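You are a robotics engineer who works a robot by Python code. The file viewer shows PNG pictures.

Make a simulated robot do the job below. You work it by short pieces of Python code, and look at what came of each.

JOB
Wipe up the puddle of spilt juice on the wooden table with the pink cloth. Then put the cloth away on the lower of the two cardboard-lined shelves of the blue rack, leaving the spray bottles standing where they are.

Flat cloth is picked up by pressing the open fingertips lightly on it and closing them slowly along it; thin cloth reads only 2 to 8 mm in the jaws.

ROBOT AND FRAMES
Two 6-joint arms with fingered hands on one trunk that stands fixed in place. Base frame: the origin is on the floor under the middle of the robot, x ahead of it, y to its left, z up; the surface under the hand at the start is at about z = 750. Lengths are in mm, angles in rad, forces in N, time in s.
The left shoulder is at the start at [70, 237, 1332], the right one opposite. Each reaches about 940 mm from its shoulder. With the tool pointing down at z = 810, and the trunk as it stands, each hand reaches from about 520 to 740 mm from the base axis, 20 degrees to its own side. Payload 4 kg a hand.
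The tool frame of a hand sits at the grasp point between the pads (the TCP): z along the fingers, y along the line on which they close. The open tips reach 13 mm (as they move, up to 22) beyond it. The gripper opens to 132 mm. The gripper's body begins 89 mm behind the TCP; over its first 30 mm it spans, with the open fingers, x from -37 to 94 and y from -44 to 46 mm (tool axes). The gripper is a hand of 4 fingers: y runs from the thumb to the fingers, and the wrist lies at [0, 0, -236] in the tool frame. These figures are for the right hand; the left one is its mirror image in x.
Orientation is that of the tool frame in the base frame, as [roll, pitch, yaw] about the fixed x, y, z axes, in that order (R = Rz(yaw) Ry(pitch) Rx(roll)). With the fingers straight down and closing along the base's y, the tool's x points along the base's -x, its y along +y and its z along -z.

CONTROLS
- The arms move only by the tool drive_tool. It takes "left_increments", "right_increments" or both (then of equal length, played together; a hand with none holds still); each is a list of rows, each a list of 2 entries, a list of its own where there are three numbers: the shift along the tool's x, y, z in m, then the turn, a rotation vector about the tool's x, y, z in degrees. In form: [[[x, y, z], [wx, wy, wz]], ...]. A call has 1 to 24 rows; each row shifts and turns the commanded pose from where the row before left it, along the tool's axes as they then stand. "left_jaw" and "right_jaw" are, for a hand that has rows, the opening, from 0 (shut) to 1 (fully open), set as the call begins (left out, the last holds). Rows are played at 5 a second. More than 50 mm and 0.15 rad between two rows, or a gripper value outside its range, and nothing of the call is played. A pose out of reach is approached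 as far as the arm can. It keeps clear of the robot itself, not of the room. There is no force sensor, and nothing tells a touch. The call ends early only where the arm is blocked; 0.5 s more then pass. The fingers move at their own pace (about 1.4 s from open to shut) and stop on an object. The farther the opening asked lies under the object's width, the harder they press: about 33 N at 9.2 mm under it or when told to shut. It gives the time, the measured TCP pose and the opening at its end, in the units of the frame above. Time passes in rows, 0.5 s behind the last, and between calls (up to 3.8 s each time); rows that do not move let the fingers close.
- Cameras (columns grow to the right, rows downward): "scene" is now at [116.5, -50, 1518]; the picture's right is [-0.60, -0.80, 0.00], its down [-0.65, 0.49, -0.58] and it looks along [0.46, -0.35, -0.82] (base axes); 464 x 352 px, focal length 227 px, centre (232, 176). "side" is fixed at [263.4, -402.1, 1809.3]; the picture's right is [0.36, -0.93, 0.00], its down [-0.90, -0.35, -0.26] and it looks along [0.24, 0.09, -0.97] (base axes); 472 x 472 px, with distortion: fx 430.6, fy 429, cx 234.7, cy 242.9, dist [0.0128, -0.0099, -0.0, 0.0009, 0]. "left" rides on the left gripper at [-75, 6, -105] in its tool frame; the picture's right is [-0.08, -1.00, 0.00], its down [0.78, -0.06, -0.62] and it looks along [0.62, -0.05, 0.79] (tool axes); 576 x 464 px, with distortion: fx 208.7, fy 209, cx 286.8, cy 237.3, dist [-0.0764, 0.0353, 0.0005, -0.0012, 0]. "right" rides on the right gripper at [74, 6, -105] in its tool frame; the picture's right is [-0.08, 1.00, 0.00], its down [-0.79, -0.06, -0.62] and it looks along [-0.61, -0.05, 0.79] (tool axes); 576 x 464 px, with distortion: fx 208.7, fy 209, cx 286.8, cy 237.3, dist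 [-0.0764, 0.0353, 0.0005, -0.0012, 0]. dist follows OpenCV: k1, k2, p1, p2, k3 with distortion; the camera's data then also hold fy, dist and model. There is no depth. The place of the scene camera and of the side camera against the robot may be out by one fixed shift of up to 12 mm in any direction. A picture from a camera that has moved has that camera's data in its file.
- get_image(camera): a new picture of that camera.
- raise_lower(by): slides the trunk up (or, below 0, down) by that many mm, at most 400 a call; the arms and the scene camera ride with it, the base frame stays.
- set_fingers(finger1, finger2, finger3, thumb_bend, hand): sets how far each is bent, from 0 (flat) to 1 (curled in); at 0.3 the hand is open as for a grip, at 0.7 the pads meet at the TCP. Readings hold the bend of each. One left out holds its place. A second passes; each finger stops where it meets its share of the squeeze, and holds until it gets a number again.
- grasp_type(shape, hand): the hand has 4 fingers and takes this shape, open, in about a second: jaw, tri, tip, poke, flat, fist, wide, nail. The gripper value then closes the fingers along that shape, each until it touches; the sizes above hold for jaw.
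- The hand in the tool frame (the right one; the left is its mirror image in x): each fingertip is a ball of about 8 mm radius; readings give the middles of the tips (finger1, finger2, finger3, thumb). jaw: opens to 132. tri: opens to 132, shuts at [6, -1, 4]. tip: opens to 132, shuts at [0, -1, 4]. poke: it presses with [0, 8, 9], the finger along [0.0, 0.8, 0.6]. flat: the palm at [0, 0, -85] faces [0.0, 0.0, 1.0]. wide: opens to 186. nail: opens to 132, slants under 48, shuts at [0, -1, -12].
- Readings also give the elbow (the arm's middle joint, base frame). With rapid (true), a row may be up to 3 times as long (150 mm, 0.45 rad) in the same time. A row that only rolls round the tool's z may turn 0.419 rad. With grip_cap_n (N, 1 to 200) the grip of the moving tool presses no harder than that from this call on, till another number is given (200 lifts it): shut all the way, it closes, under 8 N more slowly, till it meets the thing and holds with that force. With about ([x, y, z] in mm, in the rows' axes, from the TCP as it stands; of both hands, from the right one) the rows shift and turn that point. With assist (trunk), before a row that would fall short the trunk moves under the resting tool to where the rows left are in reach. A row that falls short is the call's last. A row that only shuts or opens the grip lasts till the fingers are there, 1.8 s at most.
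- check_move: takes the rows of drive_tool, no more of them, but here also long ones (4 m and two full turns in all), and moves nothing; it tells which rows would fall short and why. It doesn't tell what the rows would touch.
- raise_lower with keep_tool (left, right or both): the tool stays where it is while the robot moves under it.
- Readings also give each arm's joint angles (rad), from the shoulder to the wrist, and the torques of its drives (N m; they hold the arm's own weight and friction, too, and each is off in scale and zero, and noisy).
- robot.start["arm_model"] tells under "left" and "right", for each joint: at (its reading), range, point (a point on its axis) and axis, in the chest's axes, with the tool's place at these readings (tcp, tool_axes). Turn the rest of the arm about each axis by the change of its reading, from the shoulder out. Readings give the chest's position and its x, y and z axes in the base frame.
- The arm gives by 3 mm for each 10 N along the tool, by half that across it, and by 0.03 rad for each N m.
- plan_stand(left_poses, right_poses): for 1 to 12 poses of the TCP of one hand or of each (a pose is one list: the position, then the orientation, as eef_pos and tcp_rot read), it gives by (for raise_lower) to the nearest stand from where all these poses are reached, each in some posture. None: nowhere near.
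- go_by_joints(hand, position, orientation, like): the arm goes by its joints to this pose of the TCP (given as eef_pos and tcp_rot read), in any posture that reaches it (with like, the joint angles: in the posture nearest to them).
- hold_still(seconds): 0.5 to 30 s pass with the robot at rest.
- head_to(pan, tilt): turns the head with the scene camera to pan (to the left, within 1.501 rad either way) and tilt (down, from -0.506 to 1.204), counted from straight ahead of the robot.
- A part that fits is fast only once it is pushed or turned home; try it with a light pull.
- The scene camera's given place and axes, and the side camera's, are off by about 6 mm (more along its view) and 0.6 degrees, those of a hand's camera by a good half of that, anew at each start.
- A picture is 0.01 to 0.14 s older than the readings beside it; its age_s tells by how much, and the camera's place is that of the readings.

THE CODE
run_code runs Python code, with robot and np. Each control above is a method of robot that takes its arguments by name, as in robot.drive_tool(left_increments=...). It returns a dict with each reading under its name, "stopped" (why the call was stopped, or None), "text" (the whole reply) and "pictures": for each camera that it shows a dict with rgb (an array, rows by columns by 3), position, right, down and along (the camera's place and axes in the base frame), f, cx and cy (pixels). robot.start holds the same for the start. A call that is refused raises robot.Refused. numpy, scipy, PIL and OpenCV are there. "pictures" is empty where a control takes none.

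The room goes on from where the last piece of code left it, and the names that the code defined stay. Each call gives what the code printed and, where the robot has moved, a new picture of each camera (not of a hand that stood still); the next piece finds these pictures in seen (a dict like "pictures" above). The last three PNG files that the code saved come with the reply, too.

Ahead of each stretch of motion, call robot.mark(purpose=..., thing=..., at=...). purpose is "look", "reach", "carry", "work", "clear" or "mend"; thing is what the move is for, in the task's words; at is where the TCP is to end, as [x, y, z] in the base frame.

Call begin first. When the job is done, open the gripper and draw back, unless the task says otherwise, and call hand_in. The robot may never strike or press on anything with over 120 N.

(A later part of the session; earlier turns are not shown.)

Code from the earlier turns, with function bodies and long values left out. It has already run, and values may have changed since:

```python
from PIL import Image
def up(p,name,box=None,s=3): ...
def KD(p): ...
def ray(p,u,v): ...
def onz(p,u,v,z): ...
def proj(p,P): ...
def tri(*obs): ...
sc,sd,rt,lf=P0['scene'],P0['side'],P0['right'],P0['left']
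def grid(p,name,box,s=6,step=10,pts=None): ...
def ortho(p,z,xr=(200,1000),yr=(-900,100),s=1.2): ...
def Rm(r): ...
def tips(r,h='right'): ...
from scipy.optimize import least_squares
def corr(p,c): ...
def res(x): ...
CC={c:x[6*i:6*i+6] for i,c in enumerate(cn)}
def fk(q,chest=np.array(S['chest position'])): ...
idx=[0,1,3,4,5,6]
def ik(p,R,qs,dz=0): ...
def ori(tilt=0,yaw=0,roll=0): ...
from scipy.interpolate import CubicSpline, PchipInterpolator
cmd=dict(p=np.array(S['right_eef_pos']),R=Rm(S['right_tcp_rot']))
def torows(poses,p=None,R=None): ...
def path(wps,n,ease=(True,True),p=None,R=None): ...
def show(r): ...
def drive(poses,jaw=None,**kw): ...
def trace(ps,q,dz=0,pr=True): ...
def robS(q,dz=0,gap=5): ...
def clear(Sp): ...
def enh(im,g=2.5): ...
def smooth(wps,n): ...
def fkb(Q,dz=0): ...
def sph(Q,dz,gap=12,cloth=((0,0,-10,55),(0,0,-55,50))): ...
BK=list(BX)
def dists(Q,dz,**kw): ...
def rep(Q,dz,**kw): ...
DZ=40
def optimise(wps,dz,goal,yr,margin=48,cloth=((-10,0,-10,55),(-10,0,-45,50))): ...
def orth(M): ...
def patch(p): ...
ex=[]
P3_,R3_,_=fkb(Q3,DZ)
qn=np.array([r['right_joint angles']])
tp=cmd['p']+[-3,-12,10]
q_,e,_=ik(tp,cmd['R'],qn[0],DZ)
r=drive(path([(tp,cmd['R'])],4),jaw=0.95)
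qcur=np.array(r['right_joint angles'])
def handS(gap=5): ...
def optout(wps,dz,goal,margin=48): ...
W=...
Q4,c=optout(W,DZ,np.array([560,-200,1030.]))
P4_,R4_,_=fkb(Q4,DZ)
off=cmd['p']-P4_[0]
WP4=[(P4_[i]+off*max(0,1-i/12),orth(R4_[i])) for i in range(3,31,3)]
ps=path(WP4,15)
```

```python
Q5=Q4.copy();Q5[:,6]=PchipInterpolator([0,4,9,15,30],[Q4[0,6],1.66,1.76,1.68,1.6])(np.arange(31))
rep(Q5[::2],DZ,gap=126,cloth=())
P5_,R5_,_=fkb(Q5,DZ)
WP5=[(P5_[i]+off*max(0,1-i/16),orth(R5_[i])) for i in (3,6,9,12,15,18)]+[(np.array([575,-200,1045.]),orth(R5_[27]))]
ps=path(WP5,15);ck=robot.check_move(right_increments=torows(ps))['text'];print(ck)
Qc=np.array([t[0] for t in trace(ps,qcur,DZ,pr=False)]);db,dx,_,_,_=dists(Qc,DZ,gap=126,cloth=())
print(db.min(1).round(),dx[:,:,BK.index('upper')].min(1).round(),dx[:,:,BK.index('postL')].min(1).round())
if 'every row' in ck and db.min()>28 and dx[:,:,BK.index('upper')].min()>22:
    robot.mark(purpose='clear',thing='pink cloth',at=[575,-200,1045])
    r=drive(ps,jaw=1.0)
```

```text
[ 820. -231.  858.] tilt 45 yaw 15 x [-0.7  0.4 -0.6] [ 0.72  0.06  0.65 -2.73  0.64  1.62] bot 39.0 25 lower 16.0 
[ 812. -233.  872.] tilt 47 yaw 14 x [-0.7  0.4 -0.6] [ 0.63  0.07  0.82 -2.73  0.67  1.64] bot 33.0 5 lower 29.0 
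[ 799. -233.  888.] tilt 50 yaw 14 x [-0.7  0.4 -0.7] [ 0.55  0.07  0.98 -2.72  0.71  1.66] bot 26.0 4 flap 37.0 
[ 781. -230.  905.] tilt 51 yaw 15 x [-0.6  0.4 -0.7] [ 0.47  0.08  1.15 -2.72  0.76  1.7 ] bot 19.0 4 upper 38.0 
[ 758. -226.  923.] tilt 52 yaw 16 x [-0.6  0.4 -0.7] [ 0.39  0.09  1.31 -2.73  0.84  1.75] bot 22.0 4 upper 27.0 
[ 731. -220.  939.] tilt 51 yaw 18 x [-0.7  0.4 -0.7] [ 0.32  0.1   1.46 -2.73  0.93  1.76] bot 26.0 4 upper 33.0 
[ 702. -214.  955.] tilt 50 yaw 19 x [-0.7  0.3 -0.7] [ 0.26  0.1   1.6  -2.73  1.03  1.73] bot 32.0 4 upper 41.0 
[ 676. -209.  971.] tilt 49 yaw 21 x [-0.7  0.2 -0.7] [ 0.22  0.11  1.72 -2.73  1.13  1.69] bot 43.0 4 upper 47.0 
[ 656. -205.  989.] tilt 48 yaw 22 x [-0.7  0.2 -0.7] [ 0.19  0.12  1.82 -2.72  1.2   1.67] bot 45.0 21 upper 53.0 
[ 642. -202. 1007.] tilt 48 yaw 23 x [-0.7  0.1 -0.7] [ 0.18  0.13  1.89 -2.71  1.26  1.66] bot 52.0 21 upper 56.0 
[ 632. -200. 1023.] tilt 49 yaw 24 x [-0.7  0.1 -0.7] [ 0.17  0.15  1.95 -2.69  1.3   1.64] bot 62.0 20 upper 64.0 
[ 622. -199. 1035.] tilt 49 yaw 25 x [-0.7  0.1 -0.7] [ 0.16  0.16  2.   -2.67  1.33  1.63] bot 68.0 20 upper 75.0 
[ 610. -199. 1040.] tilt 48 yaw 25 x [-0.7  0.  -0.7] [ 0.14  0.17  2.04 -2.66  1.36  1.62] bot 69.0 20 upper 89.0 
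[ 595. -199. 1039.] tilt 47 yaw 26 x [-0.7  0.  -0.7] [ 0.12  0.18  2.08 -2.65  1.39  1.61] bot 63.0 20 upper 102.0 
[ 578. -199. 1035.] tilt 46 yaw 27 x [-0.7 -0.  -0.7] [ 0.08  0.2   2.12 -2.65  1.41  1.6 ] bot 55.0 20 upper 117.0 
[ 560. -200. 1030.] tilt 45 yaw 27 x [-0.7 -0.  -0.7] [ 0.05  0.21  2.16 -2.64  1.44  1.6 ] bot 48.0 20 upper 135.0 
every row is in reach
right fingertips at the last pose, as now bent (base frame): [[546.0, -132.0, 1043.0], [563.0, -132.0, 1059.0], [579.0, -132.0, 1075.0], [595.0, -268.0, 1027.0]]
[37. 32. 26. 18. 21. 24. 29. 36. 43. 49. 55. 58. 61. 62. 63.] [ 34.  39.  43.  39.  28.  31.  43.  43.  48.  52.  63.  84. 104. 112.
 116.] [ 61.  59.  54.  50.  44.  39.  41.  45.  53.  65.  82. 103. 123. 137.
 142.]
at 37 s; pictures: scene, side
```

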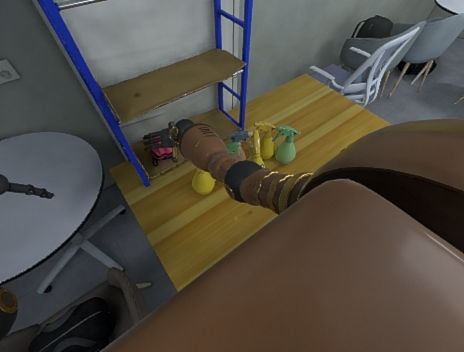

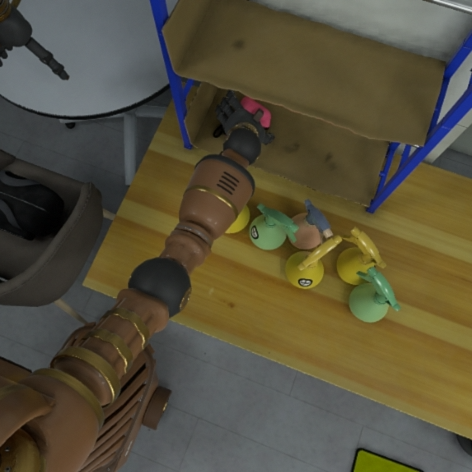

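```python
Q5=Q4.copy();Q5[:,6]=PchipInterpolator([0,3,6,9,14,20,30],[Q4[0,6],1.85,2.03,2.03,1.75,1.6,1.56])(np.arange(31))
P5_,R5_,_=fkb(Q5,DZ)
WP5=[(P5_[i]+off*max(0,1-i/16),orth(R5_[i])) for i in (3,6,9,12,15,18)]+[(np.array([575,-200,1045.]),orth(R5_[27]))]
ps=path(WP5,17);rows=torows(ps);print(max(np.radians(np.linalg.norm(a[1])) for a in rows));ck=robot.check_move(right_increments=rows)['text'];print(ck)
Qc=np.array([t[0] for t in trace(ps,qcur,DZ,pr=False)]);db,dx,_,_,_=dists(Qc,DZ,gap=132,cloth=())
print(db.min(1).round(),dx[:,:,BK.index('upper')].min(1).round(),dx[:,:,BK.index('postL')].min(1).round(),dx[:,:,BK.index('lower')].min(1).round())
if 'every row' in ck and db.min()>28 and dx[:,:,BK.index('upper')].min()>25:
    robot.mark(purpose='clear',thing='pink cloth',at=[575,-200,1045])
    r=drive(ps,jaw=1.0)
```

```text
0.10324723837542056
every row is in reach
right fingertips at the last pose, as now bent (base frame): [[544.0, -134.0, 1041.0], [561.0, -132.0, 1057.0], [576.0, -131.0, 1074.0], [597.0, -269.0, 1029.0]]
[37. 36. 36. 39. 38. 34. 33. 36. 36. 37. 40. 50. 57. 60. 62. 64. 65.] [ 33.  36.  40.  43.  46.  35.  34.  37.  34.  40.  46.  52.  66.  86.
 101. 109. 112.] [ 60.  61.  62.  61.  57.  49.  41.  36.  41.  46.  52.  64.  83. 105.
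 125. 140. 145.] [ 12.  15.  20.  28.  41.  59.  76.  92. 109. 127. 147. 172. 195. 216.
 233. 245. 248.]
t 41.1 stop None pos [574.3, -201.3, 1045.6] err [-0.7 -1.3  0.6] [ 0.    -0.002 -0.001] gap 131.6
  tips [[22.2, 74.0, 5.0], [0.5, 73.6, 4.3], [-22.6, 73.5, 5.0], [-0.2, -76.5, 4.2]] bend [0.3, 0.3, 0.3, 0.26]
  q [0.086, 0.218, 0.0, 2.147, -2.632, 1.421, 1.593] tau [11.44, 3.88, -0.7, 6.11, 0.33, -0.69, -0.01] chest [1.0, 0.2, 1371.2]
at 41 s; pictures: scene, right, side
```

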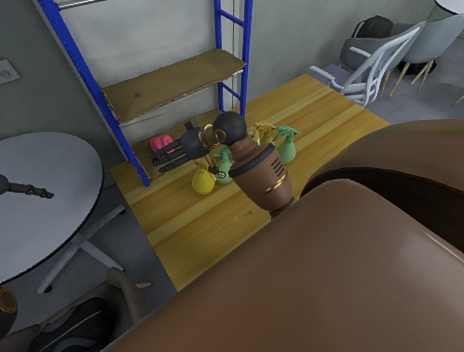

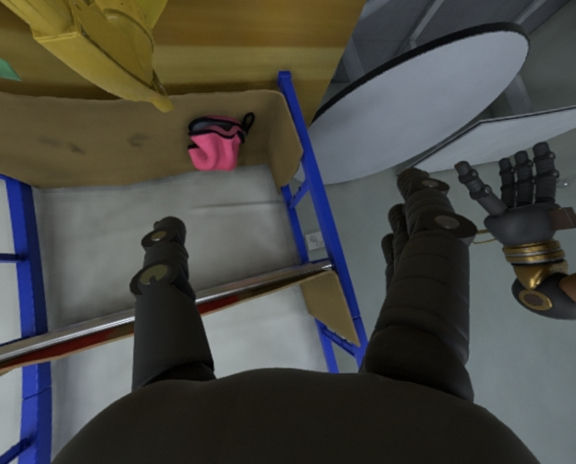

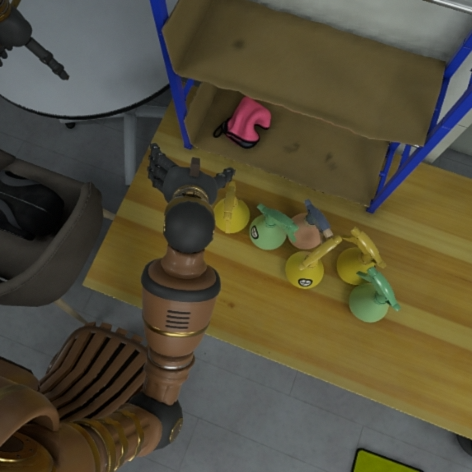

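```python
sN=robot.get_image(camera='side')['pictures']['side']
a=np.asarray(sd['rgb']).astype(float);b=np.asarray(sN['rgb']).astype(float)
d=np.clip(np.abs(a-b)*4,0,255)
Image.fromarray(np.hstack([a[70:370,170:430],b[70:370,170:430],d[70:370,170:430]]).astype(np.uint8)).resize((1560,600),Image.BICUBIC).save('a.png')
Image.fromarray(ortho(corr(sN,CC['sd']),805,(680,960),(-420,-60),3)).save('b.png')
Image.fromarray(enh(ortho(corr(sN,CC['sd']),752,(280,500),(-800,-280),2.6),3)).save('c.png')
print(patch(corr(sN,CC['sd'])))
```

```text
(array([0.991, 0.995, 1.036], dtype=float32), array([1.   , 0.99 , 0.928], dtype=float32))
at 41 s; pictures: a.png, b.png, c.png
```

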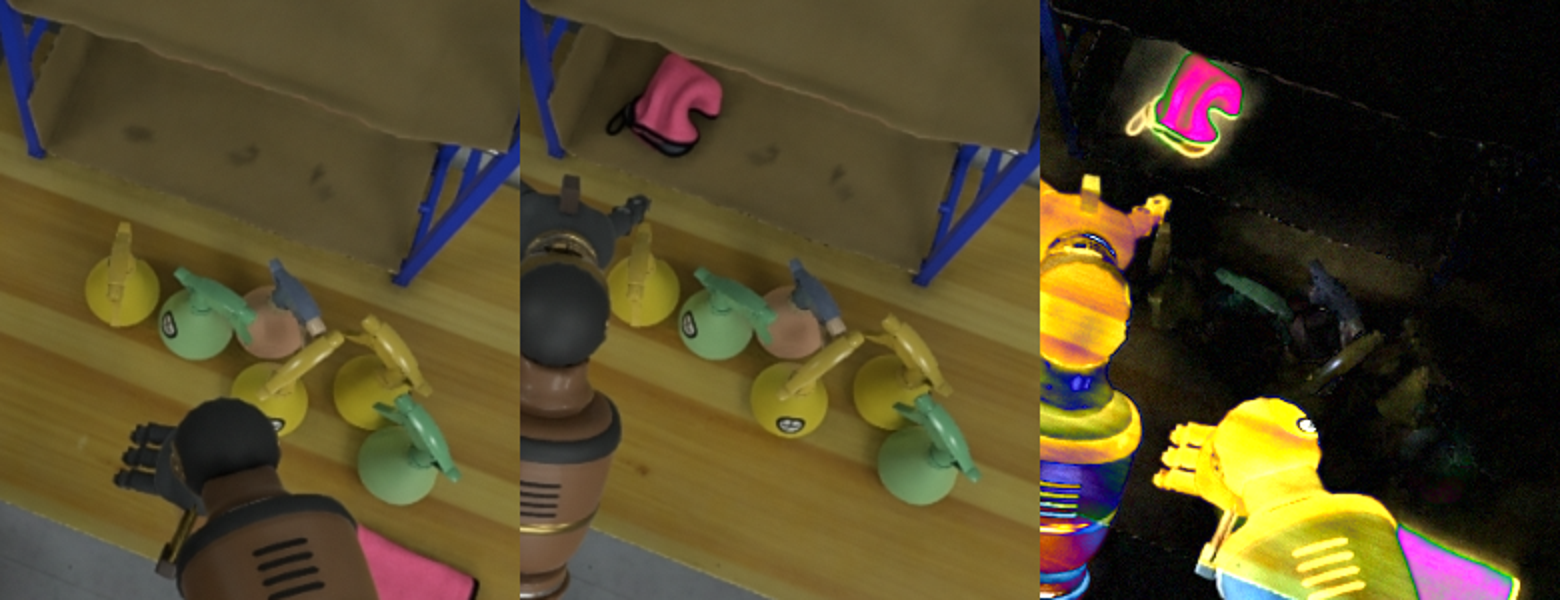

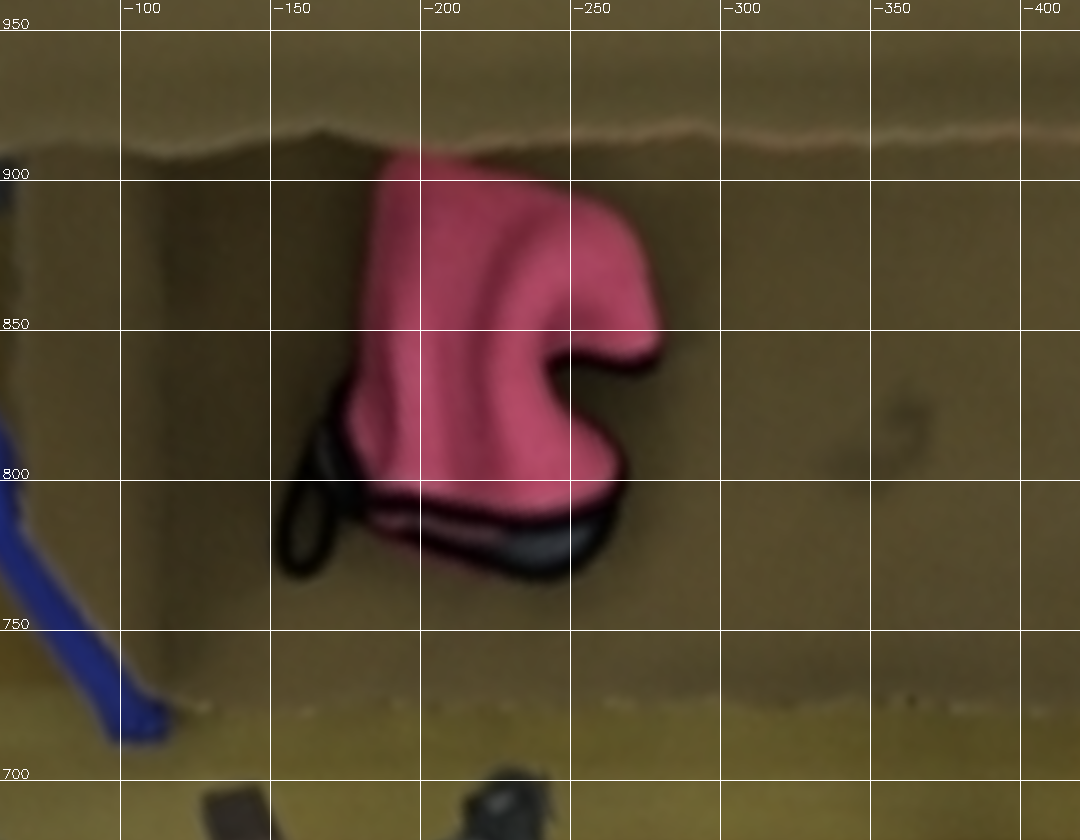

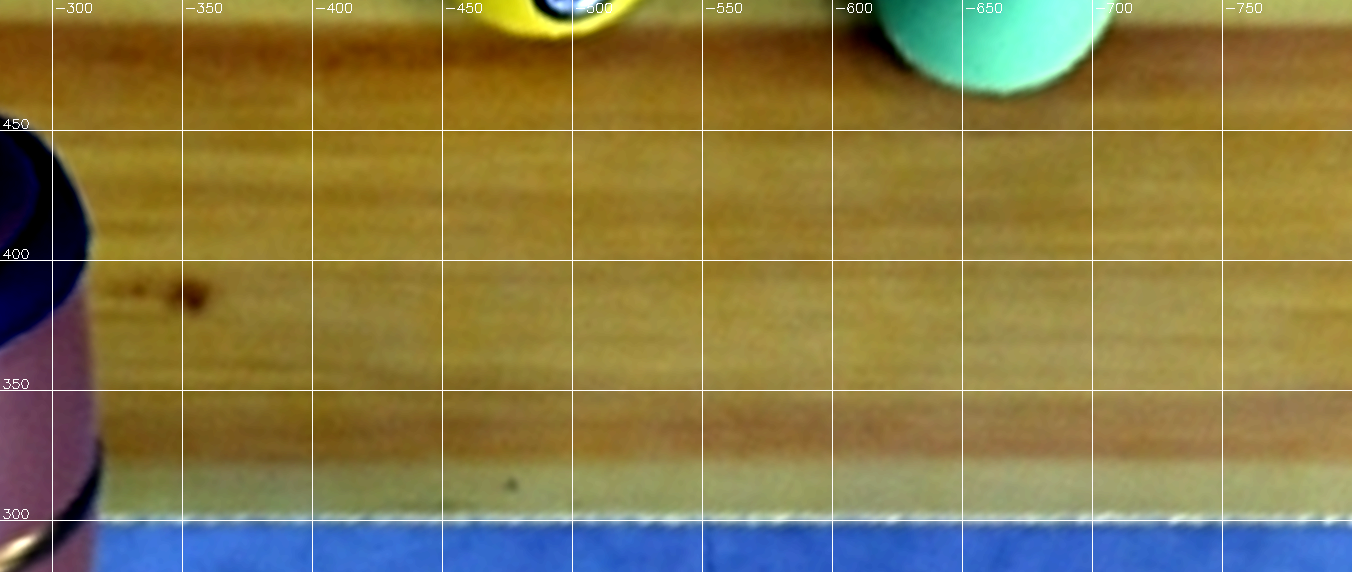

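Request:
hand_in()

```text
Handed in.
```

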